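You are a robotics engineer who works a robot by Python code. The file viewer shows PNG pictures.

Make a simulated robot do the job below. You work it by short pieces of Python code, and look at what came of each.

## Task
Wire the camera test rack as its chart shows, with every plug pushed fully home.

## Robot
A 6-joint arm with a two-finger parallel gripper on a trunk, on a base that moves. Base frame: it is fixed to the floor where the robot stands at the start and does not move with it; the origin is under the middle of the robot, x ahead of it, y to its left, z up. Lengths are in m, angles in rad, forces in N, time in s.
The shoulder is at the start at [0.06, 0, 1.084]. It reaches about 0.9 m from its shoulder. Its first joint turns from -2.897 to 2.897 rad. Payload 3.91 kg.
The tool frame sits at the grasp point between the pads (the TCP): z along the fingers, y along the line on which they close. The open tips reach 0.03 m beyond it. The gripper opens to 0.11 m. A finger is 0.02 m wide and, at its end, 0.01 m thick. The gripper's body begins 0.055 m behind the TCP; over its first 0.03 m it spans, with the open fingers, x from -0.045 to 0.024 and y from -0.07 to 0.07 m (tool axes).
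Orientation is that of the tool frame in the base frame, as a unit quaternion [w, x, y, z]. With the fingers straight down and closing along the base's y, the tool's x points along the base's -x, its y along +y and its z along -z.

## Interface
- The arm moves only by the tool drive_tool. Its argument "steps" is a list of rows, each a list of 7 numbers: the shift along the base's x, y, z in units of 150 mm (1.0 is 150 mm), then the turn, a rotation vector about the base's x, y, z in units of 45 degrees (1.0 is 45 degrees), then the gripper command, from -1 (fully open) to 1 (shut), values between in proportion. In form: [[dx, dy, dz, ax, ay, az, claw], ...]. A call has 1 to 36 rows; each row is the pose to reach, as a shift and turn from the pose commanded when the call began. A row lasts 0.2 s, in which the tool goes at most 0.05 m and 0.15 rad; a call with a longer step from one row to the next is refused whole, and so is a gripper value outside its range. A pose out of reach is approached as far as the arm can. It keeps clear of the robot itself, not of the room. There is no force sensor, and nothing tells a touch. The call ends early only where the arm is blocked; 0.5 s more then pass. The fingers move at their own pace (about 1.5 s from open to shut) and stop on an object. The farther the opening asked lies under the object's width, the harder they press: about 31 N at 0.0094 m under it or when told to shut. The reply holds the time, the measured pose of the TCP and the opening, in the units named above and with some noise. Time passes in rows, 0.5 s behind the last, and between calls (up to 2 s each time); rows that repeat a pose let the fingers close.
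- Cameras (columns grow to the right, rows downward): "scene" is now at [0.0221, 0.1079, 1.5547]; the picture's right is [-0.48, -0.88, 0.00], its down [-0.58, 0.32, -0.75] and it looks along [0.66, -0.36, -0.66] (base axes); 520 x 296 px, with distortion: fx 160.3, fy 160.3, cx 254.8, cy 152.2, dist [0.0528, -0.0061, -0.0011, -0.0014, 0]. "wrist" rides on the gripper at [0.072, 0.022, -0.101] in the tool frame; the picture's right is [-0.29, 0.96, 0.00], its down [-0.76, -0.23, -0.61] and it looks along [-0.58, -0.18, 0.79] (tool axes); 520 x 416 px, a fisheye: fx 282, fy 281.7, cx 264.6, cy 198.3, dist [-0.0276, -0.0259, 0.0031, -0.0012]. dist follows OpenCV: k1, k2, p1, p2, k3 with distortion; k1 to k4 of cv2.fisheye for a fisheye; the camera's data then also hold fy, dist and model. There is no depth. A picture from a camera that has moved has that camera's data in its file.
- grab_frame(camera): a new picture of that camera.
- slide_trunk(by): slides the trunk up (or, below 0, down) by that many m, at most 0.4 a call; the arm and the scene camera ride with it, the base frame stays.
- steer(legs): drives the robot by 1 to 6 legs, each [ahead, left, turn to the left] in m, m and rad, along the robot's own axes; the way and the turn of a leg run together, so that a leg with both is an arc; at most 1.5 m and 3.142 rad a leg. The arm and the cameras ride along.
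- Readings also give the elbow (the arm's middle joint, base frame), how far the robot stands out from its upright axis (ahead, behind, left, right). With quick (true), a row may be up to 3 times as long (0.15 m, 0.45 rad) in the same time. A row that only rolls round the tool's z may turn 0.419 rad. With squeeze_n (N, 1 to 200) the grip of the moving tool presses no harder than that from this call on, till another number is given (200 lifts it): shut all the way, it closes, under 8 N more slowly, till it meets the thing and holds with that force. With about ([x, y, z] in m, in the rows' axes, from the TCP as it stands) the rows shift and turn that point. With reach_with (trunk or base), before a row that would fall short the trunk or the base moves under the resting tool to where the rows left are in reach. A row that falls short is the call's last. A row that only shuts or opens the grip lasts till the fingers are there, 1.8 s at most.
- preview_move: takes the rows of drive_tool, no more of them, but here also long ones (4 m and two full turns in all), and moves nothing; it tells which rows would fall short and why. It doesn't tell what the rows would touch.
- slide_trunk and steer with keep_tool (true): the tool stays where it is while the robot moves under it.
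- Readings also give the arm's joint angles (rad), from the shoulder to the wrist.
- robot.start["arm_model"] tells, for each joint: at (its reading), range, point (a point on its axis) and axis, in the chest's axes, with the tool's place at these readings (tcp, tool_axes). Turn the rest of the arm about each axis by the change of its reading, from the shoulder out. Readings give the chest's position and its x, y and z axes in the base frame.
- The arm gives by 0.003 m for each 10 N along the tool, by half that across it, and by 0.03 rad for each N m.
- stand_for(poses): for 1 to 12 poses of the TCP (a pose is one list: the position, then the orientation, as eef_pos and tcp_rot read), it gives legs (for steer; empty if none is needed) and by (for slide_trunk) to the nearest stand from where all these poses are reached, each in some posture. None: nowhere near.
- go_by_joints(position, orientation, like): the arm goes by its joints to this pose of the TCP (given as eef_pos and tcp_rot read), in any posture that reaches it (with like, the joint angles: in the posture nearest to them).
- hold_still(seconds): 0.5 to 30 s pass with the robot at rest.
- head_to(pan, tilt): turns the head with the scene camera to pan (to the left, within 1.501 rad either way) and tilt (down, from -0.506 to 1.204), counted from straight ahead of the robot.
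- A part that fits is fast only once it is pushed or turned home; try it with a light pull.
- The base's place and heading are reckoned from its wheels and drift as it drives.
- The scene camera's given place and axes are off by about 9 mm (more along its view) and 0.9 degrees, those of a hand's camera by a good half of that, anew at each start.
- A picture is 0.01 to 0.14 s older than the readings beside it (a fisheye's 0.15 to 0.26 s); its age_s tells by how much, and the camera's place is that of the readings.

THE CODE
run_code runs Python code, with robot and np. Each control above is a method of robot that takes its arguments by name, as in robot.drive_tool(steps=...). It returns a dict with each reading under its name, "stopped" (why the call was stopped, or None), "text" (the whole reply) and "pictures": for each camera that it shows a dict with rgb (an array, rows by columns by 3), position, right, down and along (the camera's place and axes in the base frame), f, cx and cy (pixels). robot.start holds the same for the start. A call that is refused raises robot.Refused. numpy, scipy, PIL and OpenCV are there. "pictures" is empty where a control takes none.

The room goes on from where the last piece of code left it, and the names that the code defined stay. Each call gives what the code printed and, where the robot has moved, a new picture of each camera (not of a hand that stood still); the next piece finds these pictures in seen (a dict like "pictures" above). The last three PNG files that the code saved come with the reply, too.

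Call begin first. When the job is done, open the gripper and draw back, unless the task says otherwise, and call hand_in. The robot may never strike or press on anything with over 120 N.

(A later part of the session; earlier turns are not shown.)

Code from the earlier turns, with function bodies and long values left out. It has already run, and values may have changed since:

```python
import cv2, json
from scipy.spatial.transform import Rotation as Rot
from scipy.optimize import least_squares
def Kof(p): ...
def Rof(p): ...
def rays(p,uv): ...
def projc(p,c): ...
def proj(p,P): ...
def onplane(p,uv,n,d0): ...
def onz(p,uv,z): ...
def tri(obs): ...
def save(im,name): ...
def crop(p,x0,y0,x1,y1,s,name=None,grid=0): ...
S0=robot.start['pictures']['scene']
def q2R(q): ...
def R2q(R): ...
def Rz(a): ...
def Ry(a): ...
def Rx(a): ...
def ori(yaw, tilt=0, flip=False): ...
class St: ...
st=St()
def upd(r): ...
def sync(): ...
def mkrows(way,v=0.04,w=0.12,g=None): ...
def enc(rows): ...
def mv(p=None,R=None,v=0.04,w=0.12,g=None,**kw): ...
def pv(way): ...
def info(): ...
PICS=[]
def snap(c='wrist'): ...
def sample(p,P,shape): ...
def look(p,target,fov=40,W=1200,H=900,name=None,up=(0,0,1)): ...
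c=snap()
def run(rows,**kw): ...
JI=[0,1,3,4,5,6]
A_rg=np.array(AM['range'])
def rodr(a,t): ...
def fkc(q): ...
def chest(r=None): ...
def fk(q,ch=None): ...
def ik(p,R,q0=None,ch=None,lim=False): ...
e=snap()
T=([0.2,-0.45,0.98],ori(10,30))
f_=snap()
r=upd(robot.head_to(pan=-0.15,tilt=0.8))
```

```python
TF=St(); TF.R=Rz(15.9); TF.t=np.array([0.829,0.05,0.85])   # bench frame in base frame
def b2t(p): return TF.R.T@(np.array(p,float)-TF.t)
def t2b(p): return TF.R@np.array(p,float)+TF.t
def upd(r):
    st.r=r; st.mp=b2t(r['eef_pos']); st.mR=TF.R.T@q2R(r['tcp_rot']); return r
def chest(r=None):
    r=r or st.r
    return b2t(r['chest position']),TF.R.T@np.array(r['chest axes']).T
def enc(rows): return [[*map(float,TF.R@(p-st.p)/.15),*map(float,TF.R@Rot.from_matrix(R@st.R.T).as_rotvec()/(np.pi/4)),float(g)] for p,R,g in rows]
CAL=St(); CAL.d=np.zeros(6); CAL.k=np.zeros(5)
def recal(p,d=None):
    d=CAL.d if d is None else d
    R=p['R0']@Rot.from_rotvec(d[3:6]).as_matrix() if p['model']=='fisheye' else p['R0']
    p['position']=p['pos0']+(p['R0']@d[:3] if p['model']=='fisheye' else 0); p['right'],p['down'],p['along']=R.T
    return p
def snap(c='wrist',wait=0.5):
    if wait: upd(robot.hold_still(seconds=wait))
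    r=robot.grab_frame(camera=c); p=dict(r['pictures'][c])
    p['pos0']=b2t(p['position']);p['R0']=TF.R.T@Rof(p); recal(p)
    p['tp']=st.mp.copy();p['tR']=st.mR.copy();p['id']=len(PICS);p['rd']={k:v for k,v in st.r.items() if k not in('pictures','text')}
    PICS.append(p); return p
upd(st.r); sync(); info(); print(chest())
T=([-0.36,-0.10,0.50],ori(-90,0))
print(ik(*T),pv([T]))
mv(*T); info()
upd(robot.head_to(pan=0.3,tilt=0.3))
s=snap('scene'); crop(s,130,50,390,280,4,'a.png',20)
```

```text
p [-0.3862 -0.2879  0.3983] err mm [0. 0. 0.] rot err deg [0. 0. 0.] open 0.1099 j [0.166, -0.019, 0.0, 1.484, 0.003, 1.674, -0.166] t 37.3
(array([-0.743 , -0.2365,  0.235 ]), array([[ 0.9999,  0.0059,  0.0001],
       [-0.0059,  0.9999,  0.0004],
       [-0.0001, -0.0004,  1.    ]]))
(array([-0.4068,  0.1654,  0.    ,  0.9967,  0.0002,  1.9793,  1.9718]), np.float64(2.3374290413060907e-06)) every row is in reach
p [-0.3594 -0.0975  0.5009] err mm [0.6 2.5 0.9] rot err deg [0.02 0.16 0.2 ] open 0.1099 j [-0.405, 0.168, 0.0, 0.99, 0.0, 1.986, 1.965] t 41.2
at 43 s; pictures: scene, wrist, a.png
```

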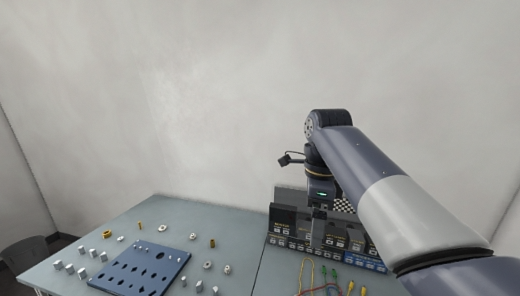

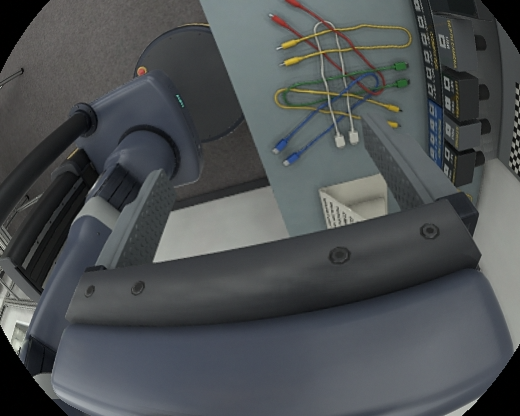

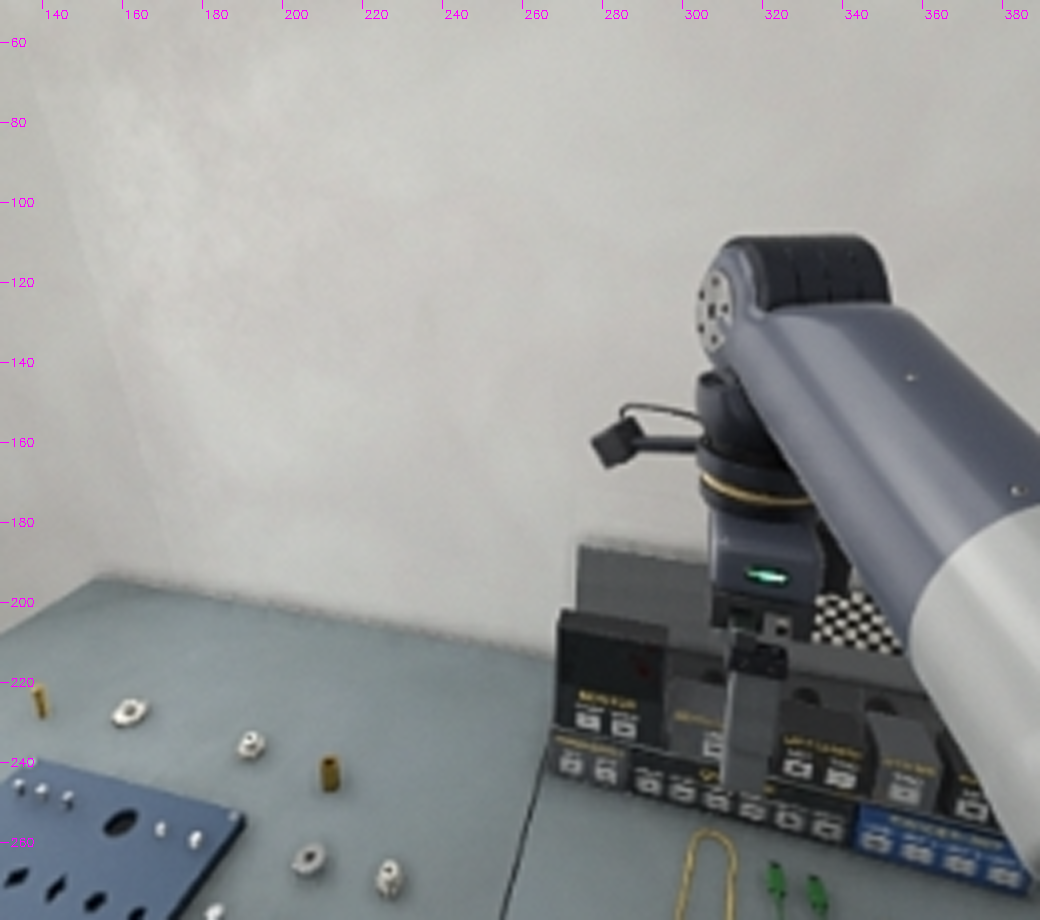

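```python
def intool(p,uv,y):
    n=p['tR'][:,1]; P=onplane(p,uv,n,n@p['tp']+y); return (P-p['tp'])@p['tR']
print(intool(s,[(277,160),(282,166),(290,162),(287,153),(304,165),(304,145)],0.02))
print(intool(s,[(341,183),(341,196),(333,200)],0.0))
print(intool(s,[(310,245),(320,246),(312,217),(324,218)],-0.06))
# rough heights of rack and chart
print('rack',onplane(s,[(269,203),(296,206),(267,234),(267,243),(387,273),(343,228),(329,225)],[1,0,0],0.0))
w=snap()
print('ch',tri([(recal(dict(c,pos0=b2t(c['position']),R0=TF.R.T@Rof(c))),(234,224)),(dict(S0,position=b2t(S0['position']),right=TF.R.T@S0['right'],down=TF.R.T@S0['down'],along=TF.R.T@S0['along']),(310,89.5))]))
S0t=dict(S0,position=b2t(S0['position']),right=TF.R.T@S0['right'],down=TF.R.T@S0['down'],along=TF.R.T@S0['along'])
print(onz(S0t,[(275,106),(310,89.5)],0.27),onz(S0t,[(288,148),(320,126),(268.5,137.5),(271,105)],0))
print(onz(w,[(319,187),(390,175)],0))
```

```text
[[ 0.1008  0.02   -0.1143]
 [ 0.0882  0.02   -0.1003]
 [ 0.0702  0.02   -0.1125]
 [ 0.0783  0.02   -0.1338]
 [ 0.0386  0.02   -0.1085]
 [ 0.0426  0.02   -0.1556]]
[[-0.0363  0.     -0.0848]
 [-0.0403  0.     -0.055 ]
 [-0.0266  0.     -0.0425]]
[[ 0.0157 -0.06    0.0317]
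 [-0.0027 -0.06    0.0281]
 [ 0.0176 -0.06   -0.0344]
 [-0.0032 -0.06   -0.0373]]
rack [[ 0.      0.0859  0.2528]
 [ 0.     -0.0474  0.2637]
 [ 0.      0.0921  0.0573]
 [-0.      0.0908 -0.003 ]
 [ 0.     -0.4536  0.0114]
 [ 0.     -0.2585  0.1949]
 [ 0.     -0.2008  0.195 ]]
ch (array([-0.1734, -0.8948,  0.2529]), [array([ 0.8, -1.6]), array([ 0.4, -0.4])])
[[-0.19   -0.4588  0.27  ]
 [-0.1978 -0.8416  0.27  ]] [[-0.3167 -0.4812  0.    ]
 [-0.3302 -0.891   0.    ]
 [-0.1412 -0.4775  0.    ]
 [ 0.2066 -0.9046  0.    ]]
[[-0.321  -0.4735  0.    ]
 [-0.1196 -0.4893  0.    ]]
at 44 s; pictures: scene, wrist
```

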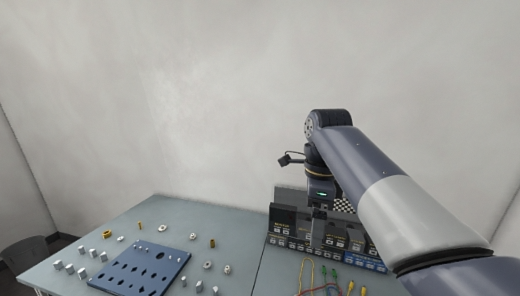

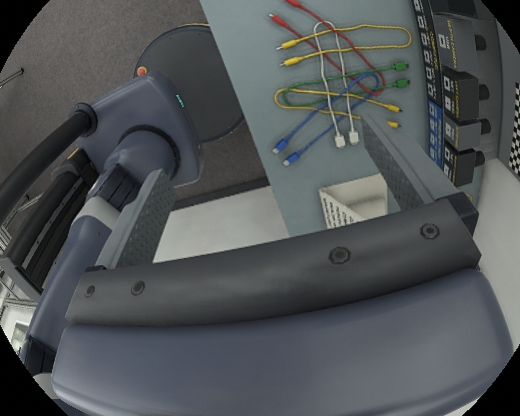

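```python
BOX={'rack':([0,-0.46,0],[0.2,0.095,0.17]),'mon':([0,-0.05,0],[0.06,0.095,0.26]),'back':([0.16,-0.46,0],[0.22,0.095,0.31]),
     'table':([-0.46,-0.92,-0.05],[0.25,1.2,0]),'wall':([0.21,-2,-1],[1,2,3]),'wall2':([-3,-2,-1],[1,-0.91,3])}
for i in range(13):
    BOX['chart%d'%i]=([-0.325+0.14*i/13,-0.9,0.02*i],[-0.12-0.045*(i>0),-0.472,0.02*i+0.02])
BN=list(BOX);BLO=np.array([BOX[k][0] for k in BN]);BHI=np.array([BOX[k][1] for k in BN])
def gridpts(xs,ys,zs): return np.array([[x,y,z] for x in xs for y in ys for z in zs],float)
HB=np.r_[gridpts([-0.045,0.024],np.linspace(-0.07,0.07,8),[-0.055,-0.085]),gridpts([-0.027,0.024],np.linspace(-0.07,0.07,8),[-0.04]),
         gridpts([0.07,0.1],[0.005,0.04],[-0.1,-0.135])]
def clear(p,R,q,op=None,ch=None):
    op=st.r['opening'] if op is None else op
    F=np.r_[gridpts([-0.01,0.01],[-op/2,op/2,-op/2-0.01,op/2+0.01],[0.03,0.01]),gridpts([-0.01,0.01],[-op/2-0.018,op/2+0.018],[-0.005,-0.035])]
    _,_,pts=fk(q,ch); L=lambda a,b,n:a+(b-a)*np.linspace(0,1,n)[:,None]
    S=np.r_[L(pts[1],pts[2],8),L(pts[2],pts[3],3),L(pts[3],pts[4],8)]; Wr=L(pts[4],p-0.1*R[:,2],4)
    out={}
    for nm,P,rad in (('fing',p+F@R.T,0),('body',p+HB@R.T,0),('wrist',Wr,0.05),('arm',S,0.06)):
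        D=np.maximum(BLO[None]-P[:,None],P[:,None]-BHI[None]); d=np.linalg.norm(np.maximum(D,0),axis=2)+np.minimum(D.max(2),0)-rad
        d=d.min(0); j=d.argmin(); out[nm]=(round(float(d[j]),4),BN[j])
    return out
def check(rows,op=None,q=None,ch=None):
    q=np.array(st.r['joint angles']) if q is None else q; worst={}; mj=9; err=0; dq=0
    for p,R,g in rows:
        q2,e=ik(p,R,q,ch); dq=max(dq,np.abs(q2-q).max()); q=q2; err=max(err,e); m=np.minimum(q-A_rg[:,0],A_rg[:,1]-q)[JI]; mj=min(mj,m.min())
        for k,v in clear(p,R,q,op,ch).items():
            if k not in worst or v[0]<worst[k][0]: worst[k]=v
    return dict(worst,jm=round(float(mj),3),err=round(float(err),4),dq=round(float(dq),2),q=q.round(2))
def go(*way,v=0.04,w=0.12,g=None,fmin=0.01,bmin=0.01,free=True,**kw):
    if free: sync()
    way=[(st.p if p is None else np.array(p,float),st.R if R is None else R) for p,R in way]
    rows=mkrows(way,v,w,g); c=check(rows)
    if c['err']>1e-3 or c['jm']<0.03 or c['fing'][0]<fmin or c['body'][0]<bmin or c['wrist'][0]<0.015 or c['arm'][0]<0.02 or c['dq']>0.9:
        raise RuntimeError('unsafe '+str(c))
    return run(rows,**kw)
go(([-0.3,-0.18,0.3],ori(0,20)))
upd(robot.head_to(pan=-0.05,tilt=0.8))
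CV=[]
for p,R in [([-0.15,-0.18,0.16],ori(0,40)),([-0.09,0.0,0.12],ori(0,42)),([-0.09,-0.12,0.12],ori(0,42)),([-0.09,-0.24,0.12],ori(0,42)),([-0.09,-0.36,0.13],ori(-10,42))]:
    go((p,R)); CV.append(snap()); info()
def ortho(p,O,U,V,W,H,res):
    u,v=np.meshgrid(np.arange(W),np.arange(H))
    P=np.array(O,float)+u.reshape(-1,1)*res*np.array(U,float)+v.reshape(-1,1)*res*np.array(V,float)
    return sample(p,P,(H,W))
save(np.vstack([ortho(p,[0,0.11,0.18],[0,-1,0],[0,0,-1],1200,400,0.0005) for p in CV[0:5:2]]),'a.png')
```

```text
p [-0.1482 -0.1812  0.1623] err mm [ 1.8 -1.2  2.3] rot err deg [-0.1   0.11  0.2 ] open 0.1099 j [-0.14, 0.56, 0.0, 1.709, -0.442, 0.199, 0.536] t 50.3
p [-0.0925  0.0007  0.1196] err mm [-2.5  0.7 -0.4] rot err deg [-0.17  0.14 -0.33] open 0.1099 j [-0.487, 0.86, 0.0, 1.335, -0.878, 0.417, 1.208] t 52.8
p [-0.0889 -0.118   0.1219] err mm [1.1 2.  1.9] rot err deg [ 0.25 -0.33  0.35] open 0.1099 j [-0.253, 0.777, 0.0, 1.499, -0.853, 0.211, 1.026] t 54.6
p [-0.09   -0.2434  0.1189] err mm [-0.  -3.4 -1.1] rot err deg [-0.    0.37 -0.04] open 0.1099 j [0.009, 0.752, 0.0, 1.555, 0.052, 0.105, -0.059] t 56.4
p [-0.0899 -0.3611  0.1304] err mm [ 0.1 -1.1  0.4] rot err deg [ 0.24 -0.08 -0.15] open 0.1099 j [0.213, 0.756, 0.0, 1.504, 0.202, 0.15, -0.229] t 57.9
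at 58 s; pictures: scene, wrist, a.png
```

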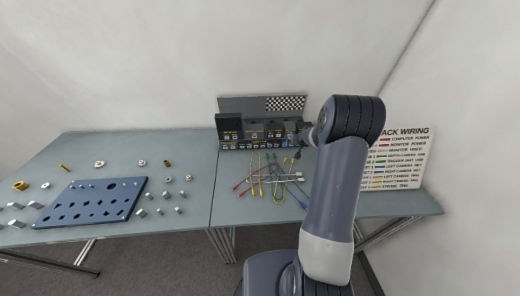

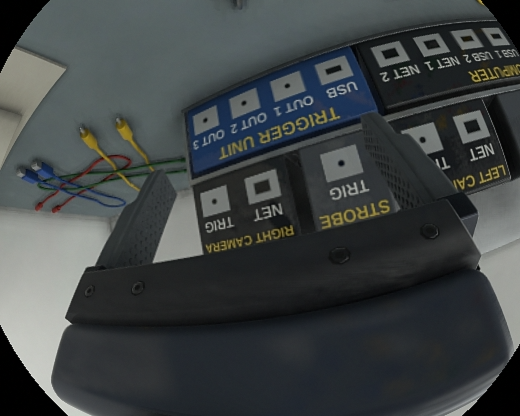

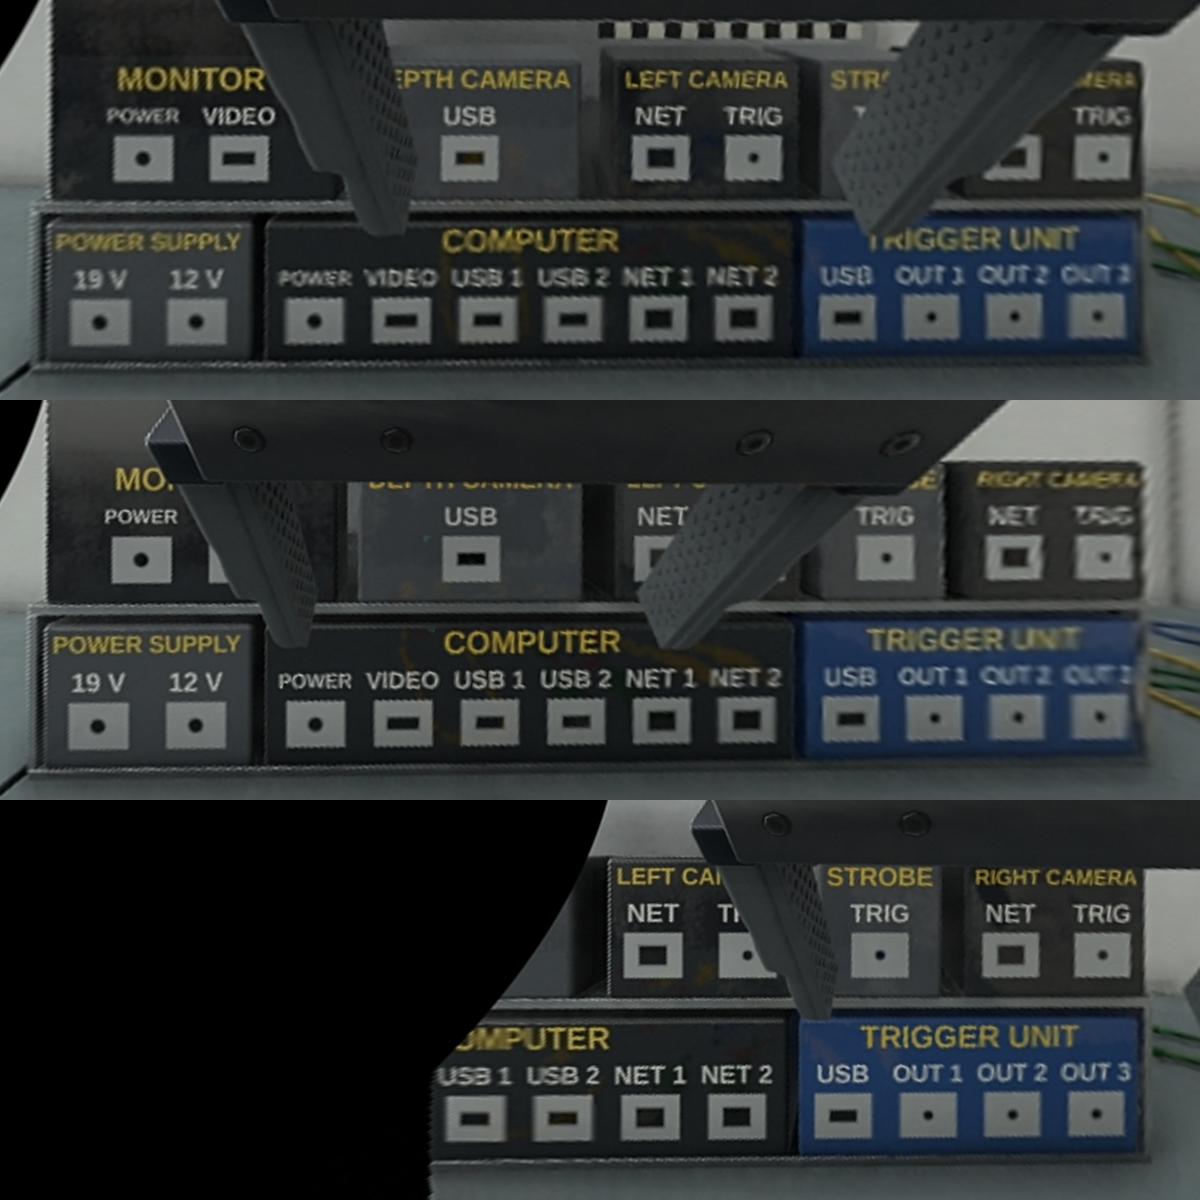

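```python
go(([-0.2,-0.2,0.3],ori(0,20)))
upd(robot.slide_trunk(by=-0.14,keep_tool=True)); sync(); info(); print(chest()[0])
for p,R in [([-0.10,-0.30,0.10],ori(25,30)),([-0.10,-0.20,0.09],ori(-30,30)),([-0.07,-0.2,0.07],ori(0,30)),([-0.08,-0.2,0.13],ori(0,15)),([-0.09,-0.05,0.09],ori(-30,30)),([-0.07,0.02,0.07],ori(0,32)),([-0.09,-0.05,0.10],ori(30,30)),([-0.12,-0.12,0.15],Rx(25)@ori(0,35)),([-0.12,-0.25,0.15],Rx(-25)@ori(0,35)),([-0.06,-0.36,0.10],ori(0,32)),([-0.05,-0.28,0.13],ori(0,32))]:
    try:
        go((p,R)); CV.append(snap(wait=0.8)); info()
    except RuntimeError as ex: print(ex)
SN=['19V','12V','CPOW','CVID','USB1','USB2','NET1','NET2','TUSB','OUT1','OUT2','OUT3','MPOW','MVID','DUSB','LNET','LTRIG','STRIG','RNET','RTRIG']
xs=[99,196,315,401,488,573,659,744,848,931,1014,1098,143,239,470,660,753,881,1011,1103]
SK={n:np.array([0,0.11-x*0.0005,0.0205 if i<12 else 0.101]) for i,(n,x) in enumerate(zip(SN,xs))}
```

```text
p [-0.2014 -0.1983  0.2988] err mm [0. 0. 0.] rot err deg [0. 0. 0.] open 0.1099 j [-0.099, 0.293, 0.0, 1.077, -0.038, 1.424, 0.093] t 63.0
[-0.7425 -0.2357  0.0975]
p [-0.1004 -0.2996  0.0987] err mm [-0.4  0.4 -1.3] rot err deg [0.5  0.32 0.1 ] open 0.1099 j [0.211, 0.63, 0.0, 1.253, 0.415, 0.878, -0.859] t 66.1
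p [-0.1014 -0.2001  0.0915] err mm [-1.4 -0.1  1.5] rot err deg [-0.28 -0.28  0.03] open 0.1099 j [-0.182, 0.639, 0.0, 1.265, -0.443, 0.866, 0.927] t 69.3
p [-0.0694 -0.1998  0.0696] err mm [ 0.6  0.2 -0.4] rot err deg [-0.38  0.21  0.29] open 0.1099 j [-0.077, 0.693, 0.0, 1.244, -0.061, 0.686, 0.103] t 72.1
p [-0.0798 -0.2005  0.1314] err mm [ 0.2 -0.5  1.4] rot err deg [ 0.26 -0.   -0.21] open 0.1099 j [-0.07, 0.724, 0.0, 0.939, -0.012, 1.216, 0.07] t 73.9
p [-0.089  -0.0494  0.0913] err mm [1.  0.6 1.3] rot err deg [-0.16  0.3  -0.01] open 0.1099 j [-0.445, 0.792, 0.0, 1.009, -0.487, 1.079, 1.136] t 76.2
p [-0.0715  0.0196  0.0679] err mm [-1.5 -0.4 -2.1] rot err deg [ 0.36 -0.16 -0.13] open 0.1099 j [-0.473, 0.831, 0.0, 1.021, -0.332, 0.805, 0.642] t 78.4
p [-0.0907 -0.0494  0.1007] err mm [-0.7  0.6  0.7] rot err deg [-0.12 -0.21  0.11] open 0.1099 j [-0.269, 0.681, 0.0, 1.168, 0.182, 0.789, -0.358] t 80.6
p [-0.1194 -0.1204  0.1483] err mm [ 0.6 -0.4 -1.7] rot err deg [-0.29  0.37 -0.08] open 0.1099 j [-0.106, 0.471, 0.0, 1.415, 0.499, 0.637, -0.07] t 83.0
p [-0.1202 -0.2498  0.1506] err mm [-0.2  0.2  0.6] rot err deg [ 0.31 -0.14  0.46] open 0.1099 j [-0.129, 0.468, 0.0, 1.417, -0.644, 0.745, 0.349] t 85.9
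p [-0.0586 -0.3603  0.0998] err mm [ 1.4 -0.3 -0.2] rot err deg [-0.17  0.13  0.19] open 0.1099 j [0.23, 0.709, 0.0, 1.133, 0.18, 0.763, -0.335] t 88.0
p [-0.0503 -0.2803  0.13  ] err mm [-0.3 -0.3  0. ] rot err deg [ 0.24  0.11 -0.41] open 0.1099 j [0.079, 0.667, 0.0, 1.105, 0.061, 0.815, -0.105] t 89.9
at 90 s; pictures: scene, wrist
```

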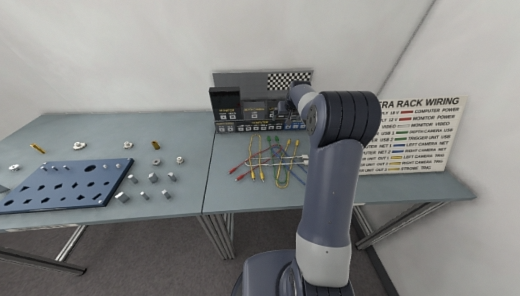

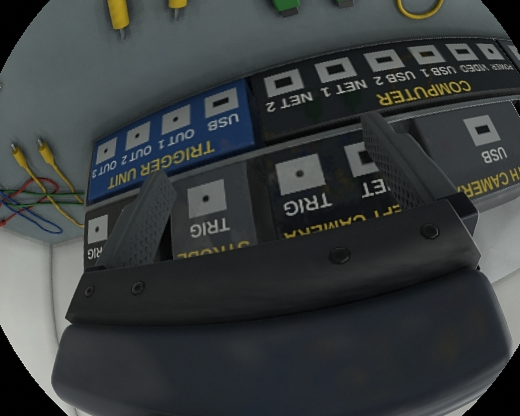

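```python
from scipy import ndimage as ndi
GM=np.full((416,520),255,np.uint8)
cv2.fillPoly(GM,[np.array([(0,416),(0,300),(80,265),(95,262),(120,208),(148,170),(166,165),(181,190),(160,257),(270,234),(396,209),(360,152),(356,110),(378,108),(412,130),(450,190),(470,190),(520,240),(520,416)])],0)
yy,xx=np.mgrid[:416,:520]; GM[np.hypot(xx-264.6,yy-198.3)>268]=0; GM[:3]=0;GM[:,:3]=0;GM[:,-3:]=0
def plate(p,c,mask=GM,rng=0.008,hw=0.0148,hh=0.0115,dbg=False):
    res=0.0002; W=int(2*(hw+rng+0.003)/res);H=int(2*(hh+rng+0.003)/res)
    O=c+np.array([0,W/2*res,H/2*res])
    cor=proj(p,[c+[0,a*(hw+.002),b*(hh+.002)] for a in(-1,0,1) for b in (-1,0,1)]).round().astype(int)
    if (cor<0).any() or (cor[:,0]>519).any() or (cor[:,1]>415).any() or (mask[cor[:,1],cor[:,0]]==0).any(): return None
    o=ortho(p,O,[0,-1,0],[0,0,-1],W,H,res); g=o.min(2).astype(np.float32)
    a,b=int(round(hw/res)),int(round(hh/res)); m=10
    t=np.zeros((2*(b+m),2*(a+m)),np.float32);t[m:-m,m:-m]=1; t[b+m-15:b+m+15,a+m-25:a+m+25]=0.4
    s=cv2.matchTemplate(g,t,cv2.TM_CCOEFF_NORMED); y,x=np.unravel_index(s.argmax(),s.shape); cx,cy=x+a+m,y+b+m
    if s.max()<0.6: return None
    gs=ndi.gaussian_filter(g,1.5)
    def edge(prof,i0,sg):
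        d=sg*np.gradient(prof); lo=max(i0-9,0); seg=d[lo:i0+10]; wv=np.maximum(seg-0.4*seg.max(),0); return lo+(wv*np.arange(len(seg))).sum()/max(wv.sum(),1e-6)
    px=gs[cy-b+12:cy+b-12].mean(0); py=gs[:,cx-a+12:cx+a-12].mean(1)
    l,r,tp,bt=edge(px,cx-a,1),edge(px,cx+a,-1),edge(py,cy-b,1),edge(py,cy+b,-1)
    P=O+np.array([0,-(l+r)/2*res,-(tp+bt)/2*res])
    return dict(P=P,uv=proj(p,P)[0],w=(r-l)*res,h=(bt-tp)*res,s=s.max())
def detect(views):
    OB=[]
    for p in views:
        for n in SN:
            d=plate(p,SK[n])
            if d and abs(d['w']-0.0296)<0.002 and abs(d['h']-0.023)<0.002: OB.append((p,n,d))
    return OB
OB=detect(CV); print(len(OB),np.mean([o[2]['w'] for o in OB]),np.mean([o[2]['h'] for o in OB]))
def ba(OB,views,free_cam=True,pose_sig=None):
    idx={p['id']:i for i,p in enumerate(views)}
    by=[([SN.index(n) for q,n,d in OB if q is p],np.array([d['uv'] for q,n,d in OB if q is p])) for p in views]
    S0_=np.array([SK[n] for n in SN])
    def res(x,raw=False):
        S=S0_+x[6:66].reshape(20,3); out=[]
        for i,p in enumerate(views):
            ii,uv=by[i]
            if not ii: continue
            d=x[:6]+(x[66+6*i:72+6*i] if pose_sig else 0)
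            R=p['R0']@Rot.from_rotvec(d[3:6]).as_matrix(); c=p['pos0']+p['R0']@d[:3]
            out.append((projc(p,(S[ii]-c)@R)-uv).ravel())
        if raw: return out
        out.append(x[6:66]*3)
        if pose_sig: out.append((x[66:].reshape(-1,6)/np.array([pose_sig[0]]*3+[pose_sig[1]]*3)*0.2).ravel())
        return np.concatenate(out)
    x0=np.zeros(66+(6*len(views) if pose_sig else 0)); x0[:6]=CAL.d
    r=least_squares(res,x0,loss='soft_l1',f_scale=0.5,x_scale=0.001)
    return r.x,S0_+r.x[6:66].reshape(20,3),res(r.x,True)
x,S,rr=ba(OB,CV)
print(x[:3]*1000,np.degrees(x[3:6])); print([ (len(r)//2,np.sqrt((r**2).mean()).round(2)) for r in rr]); print(S*1000)
```

```text
161 0.02882488834038996 0.022789536008565113
[2.6114 0.8935 0.8589] [-0.4827  0.1163 -0.0024]
[(18, np.float64(0.73)), (19, np.float64(0.18)), (17, np.float64(0.43)), (12, np.float64(0.62)), (11, np.float64(0.71)), (6, np.float64(0.37)), (7, np.float64(0.2)), (6, np.float64(0.59)), (8, np.float64(0.98)), (7, np.float64(0.74)), (8, np.float64(0.47)), (7, np.float64(0.49)), (6, np.float64(1.0)), (12, np.float64(0.19)), (5, np.float64(0.41)), (12, np.float64(0.74))]
[[  -6.3151   55.9071   26.3555]
 [  -6.4377    9.5311   26.5624]
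 [  -6.161   -47.5754   27.1592]
 [  -4.878   -89.6254   26.4957]
 [  -4.1633 -131.9098   26.633 ]
 [  -3.3217 -173.5007   26.9696]
 [  -2.7497 -215.3602   26.926 ]
 [  -2.111  -257.3716   26.8853]
 [  -0.879  -309.2624   26.7818]
 [   0.2032 -351.5285   26.603 ]
 [   0.5852 -392.8197   26.8815]
 [   1.229  -434.8659   26.8225]
 [  -5.4874   35.9517  105.6327]
 [  -4.0158  -10.8142  105.7876]
 [  -3.9034 -122.7407  104.739 ]
 [  -3.0069 -216.6605  105.9606]
 [  -2.4802 -262.5656  105.6386]
 [  -0.9441 -327.6601  105.4802]
 [   0.6264 -392.7616  105.8732]
 [   1.5941 -438.7097  105.6001]]
at 90 s; pictures: none, as the robot has not moved
```

```python
CAL.d=x[:6].copy()
for i,n in enumerate(SN): SK[n]=S[i].copy()
for p in CV: recal(p)
OB=detect(CV); print(len(OB))
x,S,rr=ba(OB,CV,pose_sig=(0.001,0.003))
print(x[:3]*1000,np.degrees(x[3:6])); print([float(np.sqrt((r**2).mean()).round(2)) for r in rr]); print((S*1000).round(1).tolist())
for i,p in enumerate(CV):
    d=x[66+6*i:72+6*i]; 
    Rm=p['R0']; tcp_shift=Rm@d[:3]+np.cross(Rm@d[3:6],p['tp']-p['pos0'])
    print(i,(Rm@d[:3]*1000).round(2),np.degrees(Rm@d[3:6]).round(2),'tcp',(tcp_shift*1000).round(2),((p['pos0']-p['tp'])@p['tR']*1000).round(1))
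```

```text
159
[2.635  1.0685 1.2576] [-0.3206  0.1582 -0.0083]
[0.06, 0.05, 0.06, 0.05, 0.03, 0.03, 0.03, 0.03, 0.06, 0.04, 0.02, 0.12, 0.06, 0.06, 0.06, 0.04]
[[-7.7, 55.7, 26.7], [-6.7, 9.7, 26.5], [-5.9, -47.2, 26.6], [-4.8, -89.2, 26.4], [-4.0, -131.4, 26.3], [-3.0, -173.2, 26.2], [-2.2, -215.2, 26.1], [-1.5, -257.3, 26.2], [-0.4, -309.2, 26.1], [0.6, -351.3, 25.9], [1.3, -393.0, 25.9], [2.2, -435.1, 25.8], [-7.3, 35.7, 105.6], [-6.4, -10.4, 105.6], [-4.3, -122.2, 105.3], [-2.3, -216.2, 105.2], [-1.3, -262.3, 105.0], [-0.0, -327.2, 104.9], [1.3, -392.2, 104.8], [2.3, -438.4, 104.7]]
0 [-1.2   0.64 -0.12] [-0.11  0.04  0.06] tcp [-1.2   0.7  -0.17] [ 70.5  22.  -99.9]
1 [ 0.55 -0.32 -0.35] [-0.01 -0.03  0.01] tcp [ 0.56 -0.31 -0.29] [  70.7   22.8 -102. ]
2 [-0.03 -0.31  0.54] [ 0.09 -0.03  0.05] tcp [-0.   -0.17  0.57] [  71.1   22.2 -100.3]
3 [ 0.41 -0.69 -0.22] [ 0.03  0.01 -0.03] tcp [ 0.4  -0.73 -0.25] [  71.6   24.1 -101.3]
4 [-0.06  0.42 -0.62] [0.01 0.07 0.03] tcp [-0.07  0.49 -0.76] [  71.6   22.  -100.7]
5 [ 0.77 -0.38 -0.45] [ 0.08  0.   -0.11] tcp [ 0.82 -0.52 -0.41] [  70.2   23.8 -101.8]
6 [-0.14  0.26  0.26] [-0.03 -0.02  0.02] tcp [-0.11  0.25  0.33] [ 71.1  23.6 -99.4]
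7 [-0.18 -0.01 -0.56] [-0.02  0.06  0.1 ] tcp [-0.2   0.16 -0.67] [  70.8   22.2 -100.7]
8 [-0.39 -0.78  1.07] [-0.07 -0.05 -0.08] tcp [-0.35 -1.    1.18] [ 70.8  23.9 -98.5]
9 [ 0.07 -0.72 -0.87] [0.03 0.07 0.1 ] tcp [ 0.15 -0.54 -1.01] [  72.1   23.  -100.6]
10 [-0.57  0.07  0.14] [-0.02  0.01 -0.09] tcp [-0.62 -0.13  0.12] [  69.6   22.1 -100.7]
11 [-0.07  0.73 -0.26] [-0.01  0.    0.01] tcp [-0.08  0.73 -0.26] [  70.2   21.4 -100.7]
12 [0.46 0.07 1.03] [ 0.02 -0.1   0.01] tcp [0.54 0.11 1.23] [ 72.5  21.1 -99.6]
13 [0.59 0.69 0.04] [-0.03 -0.   -0.05] tcp [0.56 0.57 0.06] [  71.3   22.3 -100.8]
14 [-0.18 -0.27 -0.3 ] [ 0.06  0.04 -0.07] tcp [-0.24 -0.36 -0.4 ] [  71.    22.6 -100.3]
15 [-0.08  0.6   0.73] [-0.02 -0.06  0.03] tcp [-0.02  0.65  0.85] [  71.5   22.  -100.5]
at 90 s; pictures: none, as the robot has not moved
```

```python
CAL.d=x[:6].copy()
for i,n in enumerate(SN): SK[n]=S[i].copy()
TP=[]
for i,p in enumerate(CV):
    d=x[:6]+x[66+6*i:72+6*i]; R=p['R0']@Rot.from_rotvec(d[3:6]).as_matrix(); c=p['pos0']+p['R0']@d[:3]
    TP.append((c,R))
def cmp(name,poses):
    A=np.array([(c-tp)@tR*1000 for (c,R),(tp,tR) in zip(TP,poses)])
    Rs=Rot.from_matrix([tR.T@R for (c,R),(tp,tR) in zip(TP,poses)]); m=Rs.mean(); dv=np.degrees((Rs*m.inv()).as_rotvec())
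    print(name,A.mean(0),A.std(0),dv.std(0)); return A,dv,m
A1=cmp('eef',[(p['tp'],p['tR']) for p in CV])
A2=cmp('fk',[fk(p['rd']['joint angles'],chest(p['rd']))[:2] for p in CV])
A3=cmp('cam',[(p['pos0'],p['R0']) for p in CV])
print(np.c_[A1[0]-A1[0].mean(0),A1[1]].round(2))
for i in range(3):
    p=snap(); print(p['pos0'],p['tp'],p['R0'][:,2],p['rd']['joint angles'],p['rd']['chest position'])
```

```text
eef [  68.7319   24.624  -100.1317] [0.6591 0.5512 0.5313] [0.0911 0.0665 0.0668]
fk [  69.4423   24.6325 -100.0294] [0.7533 0.8224 0.583 ] [0.0531 0.0593 0.0486]
cam [2.6367 1.0713 1.2529] [0.5046 0.4746 0.565 ] [0.0465 0.056  0.0582]
[[ 0.42  0.04 -0.06  0.05  0.18  0.11]
 [-0.52 -0.13 -0.86 -0.17  0.04 -0.07]
 [-0.29 -0.67 -0.27 -0.    0.05  0.06]
 [ 0.43  0.87 -0.33  0.22 -0.08  0.05]
 [ 1.11 -0.16  0.18 -0.01  0.03 -0.05]
 [-1.05  0.55 -0.63  0.06 -0.   -0.04]
 [ 0.11  1.16  0.68  0.01 -0.04  0.04]
 [ 0.14 -0.36  0.18  0.   -0.02 -0.01]
 [-0.1   0.58  0.86 -0.02  0.01 -0.04]
 [ 1.12 -0.15  0.86 -0.03 -0.1  -0.13]
 [-1.02 -0.38 -0.61 -0.02  0.08 -0.08]
 [-0.96 -0.53  0.12 -0.02 -0.05 -0.  ]
 [ 0.59 -0.95  0.41 -0.19 -0.04  0.  ]
 [-0.43  0.34 -0.27  0.08 -0.    0.09]
 [ 0.26 -0.2   0.38  0.06 -0.07  0.1 ]
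 [ 0.18  0.01 -0.65 -0.01  0.    0.  ]]
[-0.164  -0.2577  0.1776] [-0.0504 -0.2803  0.13  ] [ 0.9116 -0.1824 -0.3684] [0.079, 0.667, 0.0, 1.105, 0.061, 0.815, -0.105] [0.18, -0.3794, 0.948]
[-0.164  -0.2577  0.1776] [-0.0503 -0.2803  0.13  ] [ 0.9116 -0.1824 -0.3684] [0.079, 0.667, 0.0, 1.105, 0.061, 0.815, -0.105] [0.18, -0.3794, 0.948]
[-0.164  -0.2577  0.1776] [-0.0503 -0.2803  0.13  ] [ 0.9116 -0.1824 -0.3684] [0.079, 0.667, 0.0, 1.105, 0.061, 0.815, -0.105] [0.18, -0.3794, 0.948]
at 91 s; pictures: scene, wrist
```

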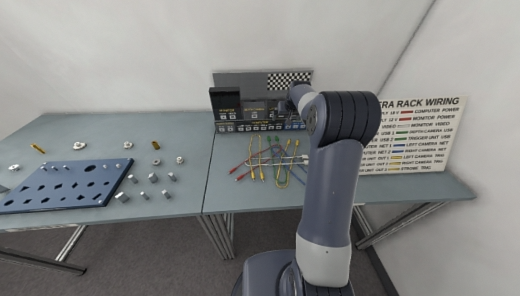

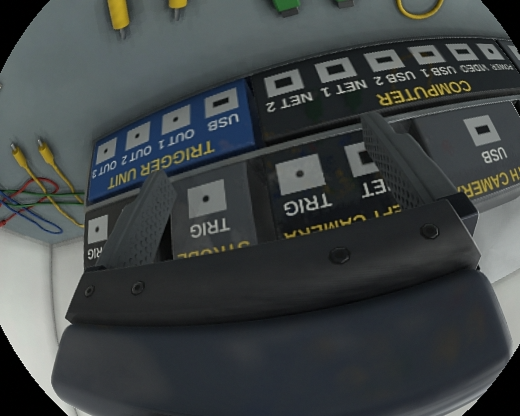

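```python
CAM_t=A1[0].mean(0)/1000; CAM_R=A1[2].as_matrix()
Sall=np.array([SK[n] for n in SN])
Ynom=0.056-np.array([0,46,103,145,187,229,271,313,365,407,449,491,20,66,178,272,318,383,448,494])/1000
Nom=np.c_[np.zeros(20),Ynom,[0.0262]*12+[0.1052]*8]
Rr,_=Rot.align_vectors(Sall-Sall.mean(0),Nom-Nom.mean(0)); Rr=Rr.as_matrix(); tr=Sall.mean(0)-Rr@Nom.mean(0)
print(np.degrees(Rot.from_matrix(Rr).as_rotvec()),tr,np.abs((Sall-tr)@Rr-Nom).max(0))
TF.t=TF.t+TF.R@tr; TF.R=TF.R@Rr
SK={n:Nom[i].copy() for i,n in enumerate(SN)}
def setpose(p,c,R):
    p['position']=c; p['right'],p['down'],p['along']=R.T; p['vR']=R@CAM_R.T; p['vp']=c-p['vR']@CAM_t; return p
for p,(c_,R_) in zip(CV,TP): setpose(p,Rr.T@(c_-tr),Rr.T@R_)
upd(st.r); sync()
def snap(c='wrist',wait=0.5):
    if wait: upd(robot.hold_still(seconds=wait))
    r=robot.grab_frame(camera=c); p=dict(r['pictures'][c])
    p['pos0']=b2t(p['position']);p['R0']=TF.R.T@Rof(p); recal(p)
    p['tp']=st.mp.copy();p['tR']=st.mR.copy();p['cp']=st.p.copy();p['cR']=st.R.copy();p['id']=len(PICS);p['rd']={k:v for k,v in st.r.items() if k not in('pictures','text')}
    if c=='wrist':
        R=Rof(p); cc=0.55*p['position']+0.45*(st.mp+R@CAM_R.T@CAM_t); setpose(p,cc,R)
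    PICS.append(p); return p
def omask(p,mask,O,U,V,W,H,res):
    q=dict(p,rgb=mask); return ortho(q,O,U,V,W,H,res)>250
PO=np.array([0,0.11,0.18]);PRES=0.00025;PW,PH=2400,720
def mosaic(X):
    acc=np.zeros((PH,PW,3));wt=np.zeros((PH,PW));acc2=np.zeros((PH,PW))
    u,v=np.meshgrid(np.arange(PW),np.arange(PH))
    for p in CV:
        O=PO+[X,0,0]; o=ortho(p,O,[0,-1,0],[0,0,-1],PW,PH,PRES).astype(float); m=omask(p,GM,O,[0,-1,0],[0,0,-1],PW,PH,PRES)
        dd=np.sqrt(p['position'][0]**2+(p['position'][1]-(PO[1]-u*PRES))**2+(p['position'][2]-(PO[2]-v*PRES))**2)
        w_=m*(0.2/dd)**6; acc+=o*w_[...,None];wt+=w_
    return (acc/np.maximum(wt,1e-9)[...,None]).clip(0,255).astype(np.uint8)
M0=mosaic(0.0); M1=mosaic(0.002)
for X in [-0.001,0,0.001,0.002,0.003]:
    M=mosaic(X).astype(float).mean(2); print(X,[np.abs(np.diff(M[a:b],axis=1)).mean().round(3) for a,b in ((505,560),(570,660),(190,245),(255,345))])
save(cv2.resize(M0,None,fx=0.66,fy=0.66,interpolation=cv2.INTER_AREA),'a.png')
TV=[]
for p,R in [([-0.26,-0.10,0.16],ori(0,-10)),([-0.26,-0.26,0.16],ori(0,-10)),([-0.15,-0.2,0.16],ori(0,-10))]:
    go((p,R)); TV.append(snap())
def top(p,x0=-0.46,x1=0.02,y0=-0.52,y1=0.10,res=0.0005,z=0.004,grid=0.05):
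    W=int(round((y1-y0)/res));H=int(round((x1-x0)/res))
    o=ortho(p,[x1,y1,z],[0,-1,0],[-1,0,0],W,H,res)
    if grid:
        for x in np.arange(np.ceil(x0/grid)*grid,x1,grid):
            r=int(round((x1-x)/res)); cv2.line(o,(0,r),(8,r),(255,0,255),1); cv2.putText(o,'%d'%round(x*1000),(10,r+4),0,.4,(255,0,255),1)
            for y in np.arange(np.ceil(y0/grid)*grid,y1,grid): cv2.circle(o,(int(round((y1-y)/res)),r),1,(255,0,255),-1)
        for y in np.arange(np.ceil(y0/grid)*grid,y1,grid):
            c=int(round((y1-y)/res)); cv2.line(o,(c,0),(c,8),(255,0,255),1); cv2.putText(o,'%d'%round(y*1000),(c-12,20),0,.4,(255,0,255),1)
    return o
save(top(TV[1]),'b.png')
```

```text
[ 0.1025 -0.0162  1.1601] [-0.0066 -0.0002  0.0004] [0.0002 0.0002 0.0001]
-0.001 [np.float64(3.223), np.float64(1.336), np.float64(2.932), np.float64(1.317)]
0 [np.float64(3.608), np.float64(1.389), np.float64(3.15), np.float64(1.357)]
0.001 [np.float64(3.316), np.float64(1.347), np.float64(2.92), np.float64(1.332)]
0.002 [np.float64(2.705), np.float64(1.286), np.float64(2.59), np.float64(1.29)]
0.003 [np.float64(2.296), np.float64(1.229), np.float64(2.503), np.float64(1.258)]
at 99 s; pictures: scene, wrist, a.png, b.png
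```

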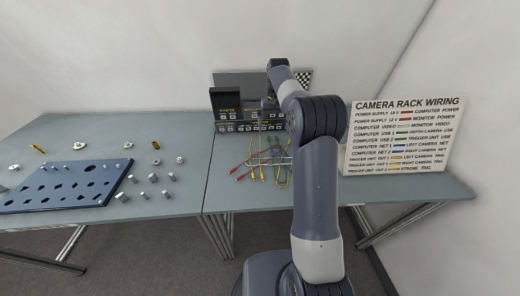

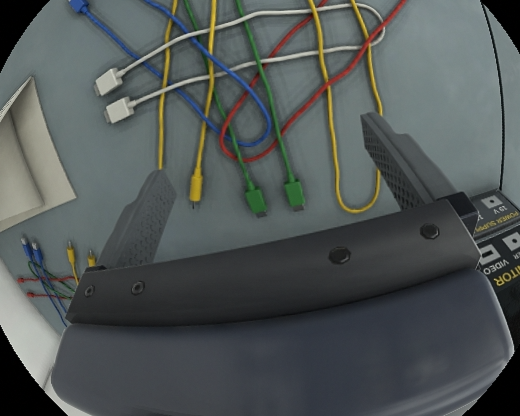

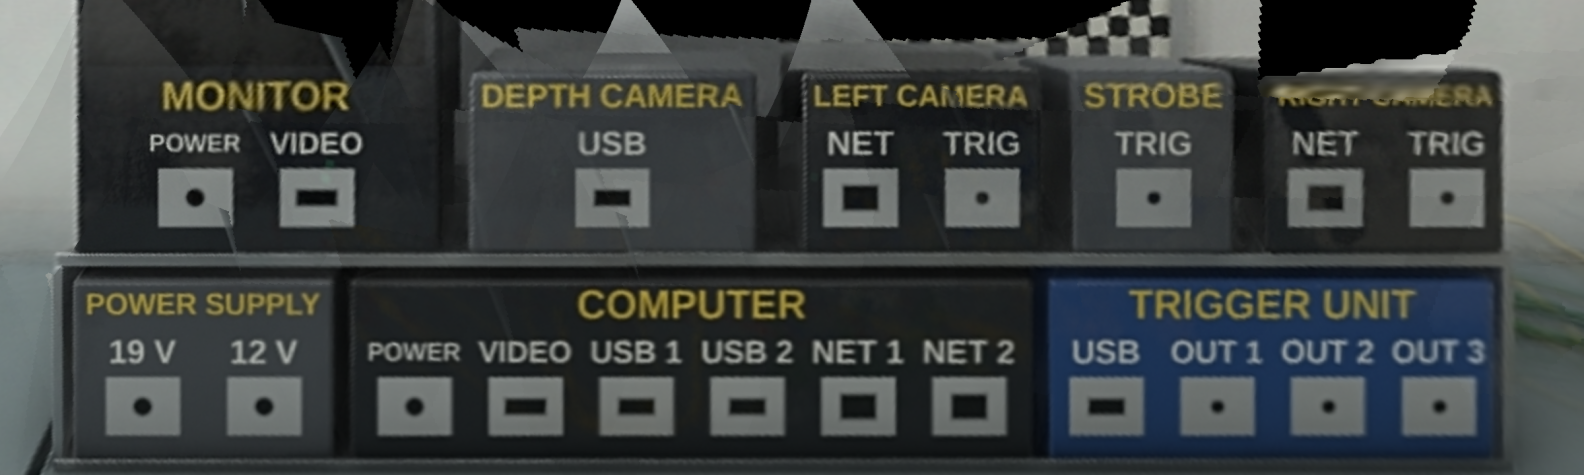

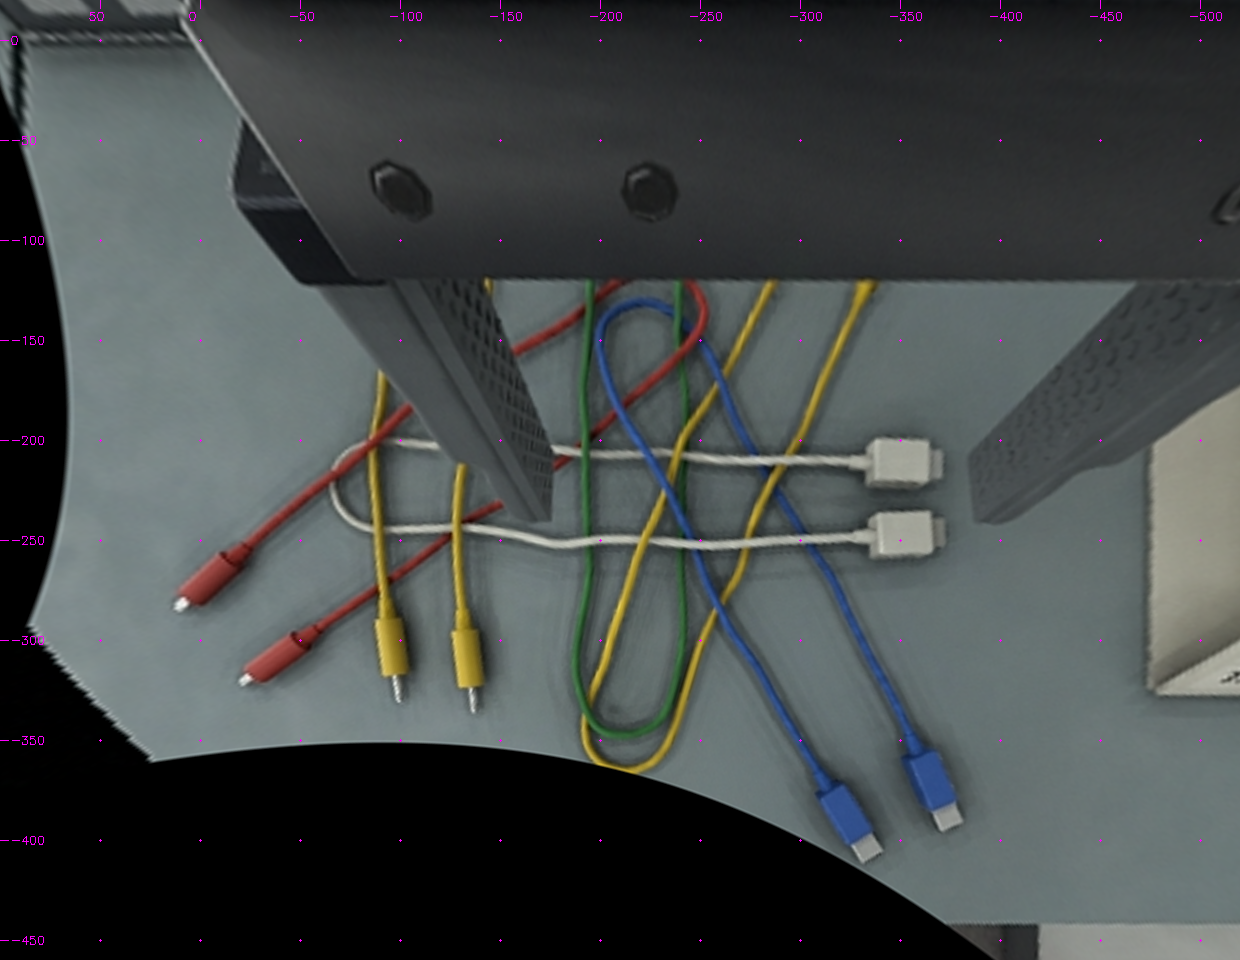

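```python
def topm(views,x0=-0.46,x1=0.02,y0=-0.52,y1=0.10,res=0.0005,z=0.004,grid=0.05,mask=None):
    mask=GM if mask is None else mask
    W=int(round((y1-y0)/res));H=int(round((x1-x0)/res)); u,v=np.meshgrid(np.arange(W),np.arange(H))
    best=np.full((H,W),9.);o=np.zeros((H,W,3),np.uint8)
    for p in views:
        im=top(p,x0,x1,y0,y1,res,z,grid); m=omask(p,mask,[x1,y1,z],[0,-1,0],[-1,0,0],W,H,res)
        d=np.sqrt((p['position'][0]-(x1-v*res))**2+(p['position'][1]-(y1-u*res))**2+p['position'][2]**2); d=d*d/p['position'][2]+np.where(m,0,3)
        k=d<best; o[k]=im[k]; best[k]=d[k]
    return o
save(topm(TV,res=0.00055),'b.png')
go(([-0.2,-0.3,0.36],ori(0,10)))
upd(robot.slide_trunk(by=0.19,keep_tool=True)); sync()
for T in [([-0.05,-0.52,0.33],ori(-35,15)),([-0.02,-0.52,0.25],ori(-45,25)),([0.0,-0.58,0.36],ori(-35,20))]:
    q,e=ik(*T); print(q,e,clear(*T,q))
```

```text
[ 0.4031  1.108   0.      0.2107 -0.0445  1.5651  0.1764] 1.4012440168010673e-05 {'fing': (0.0853, 'chart12'), 'body': (0.1129, 'chart12'), 'wrist': (0.1412, 'chart12'), 'arm': (0.1761, 'chart12')}
[ 0.3514  1.0938  0.      0.5122 -0.1835  1.1375  0.4519] 2.131849111766839e-05 {'fing': (0.0514, 'rack'), 'body': (0.07, 'chart12'), 'wrist': (0.0905, 'chart12'), 'arm': (0.1234, 'chart12')}
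[ 0.4471  1.3705  0.     -0.347  -0.0428  1.7602  0.122 ] 0.04879129762062547 {'fing': (0.1346, 'back'), 'body': (0.1506, 'wall'), 'wrist': (0.1875, 'chart12'), 'arm': (0.1189, 'chart12')}
at 104 s; pictures: scene, wrist, b.png
```

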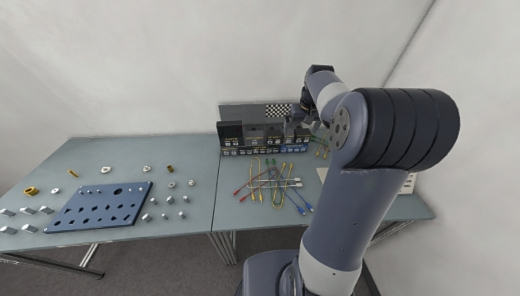

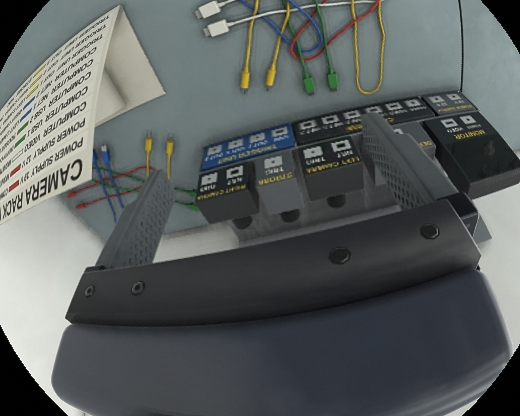

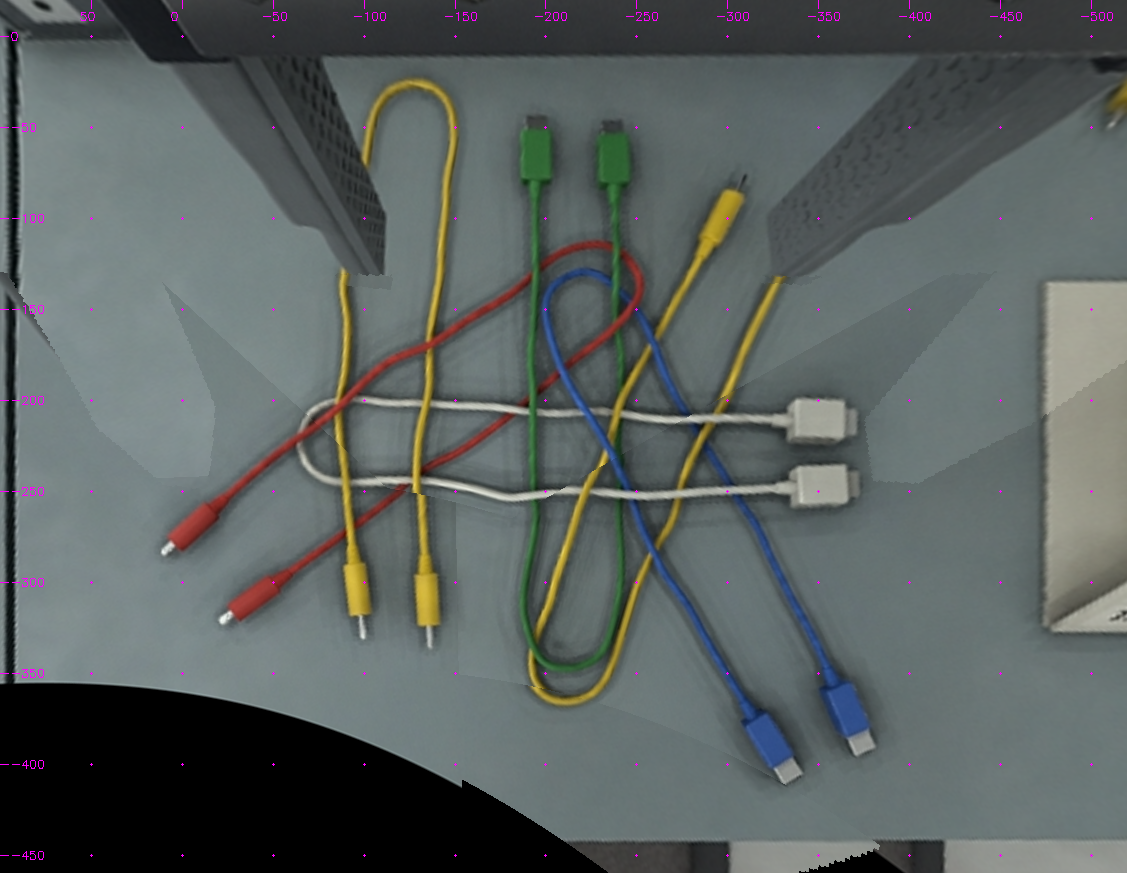

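```python
go(([-0.06,-0.40,0.33],ori(-30,15)),([-0.03,-0.51,0.25],ori(-50,20))); a=snap()
go(([0.0,-0.55,0.20],ori(-60,25))); b=snap()
save(topm([a,b],x0=-0.2,x1=0.25,y0=-0.95,y1=-0.4,res=0.0006),'b.png')
```

```text
at 109 s; pictures: scene, wrist, b.png
```

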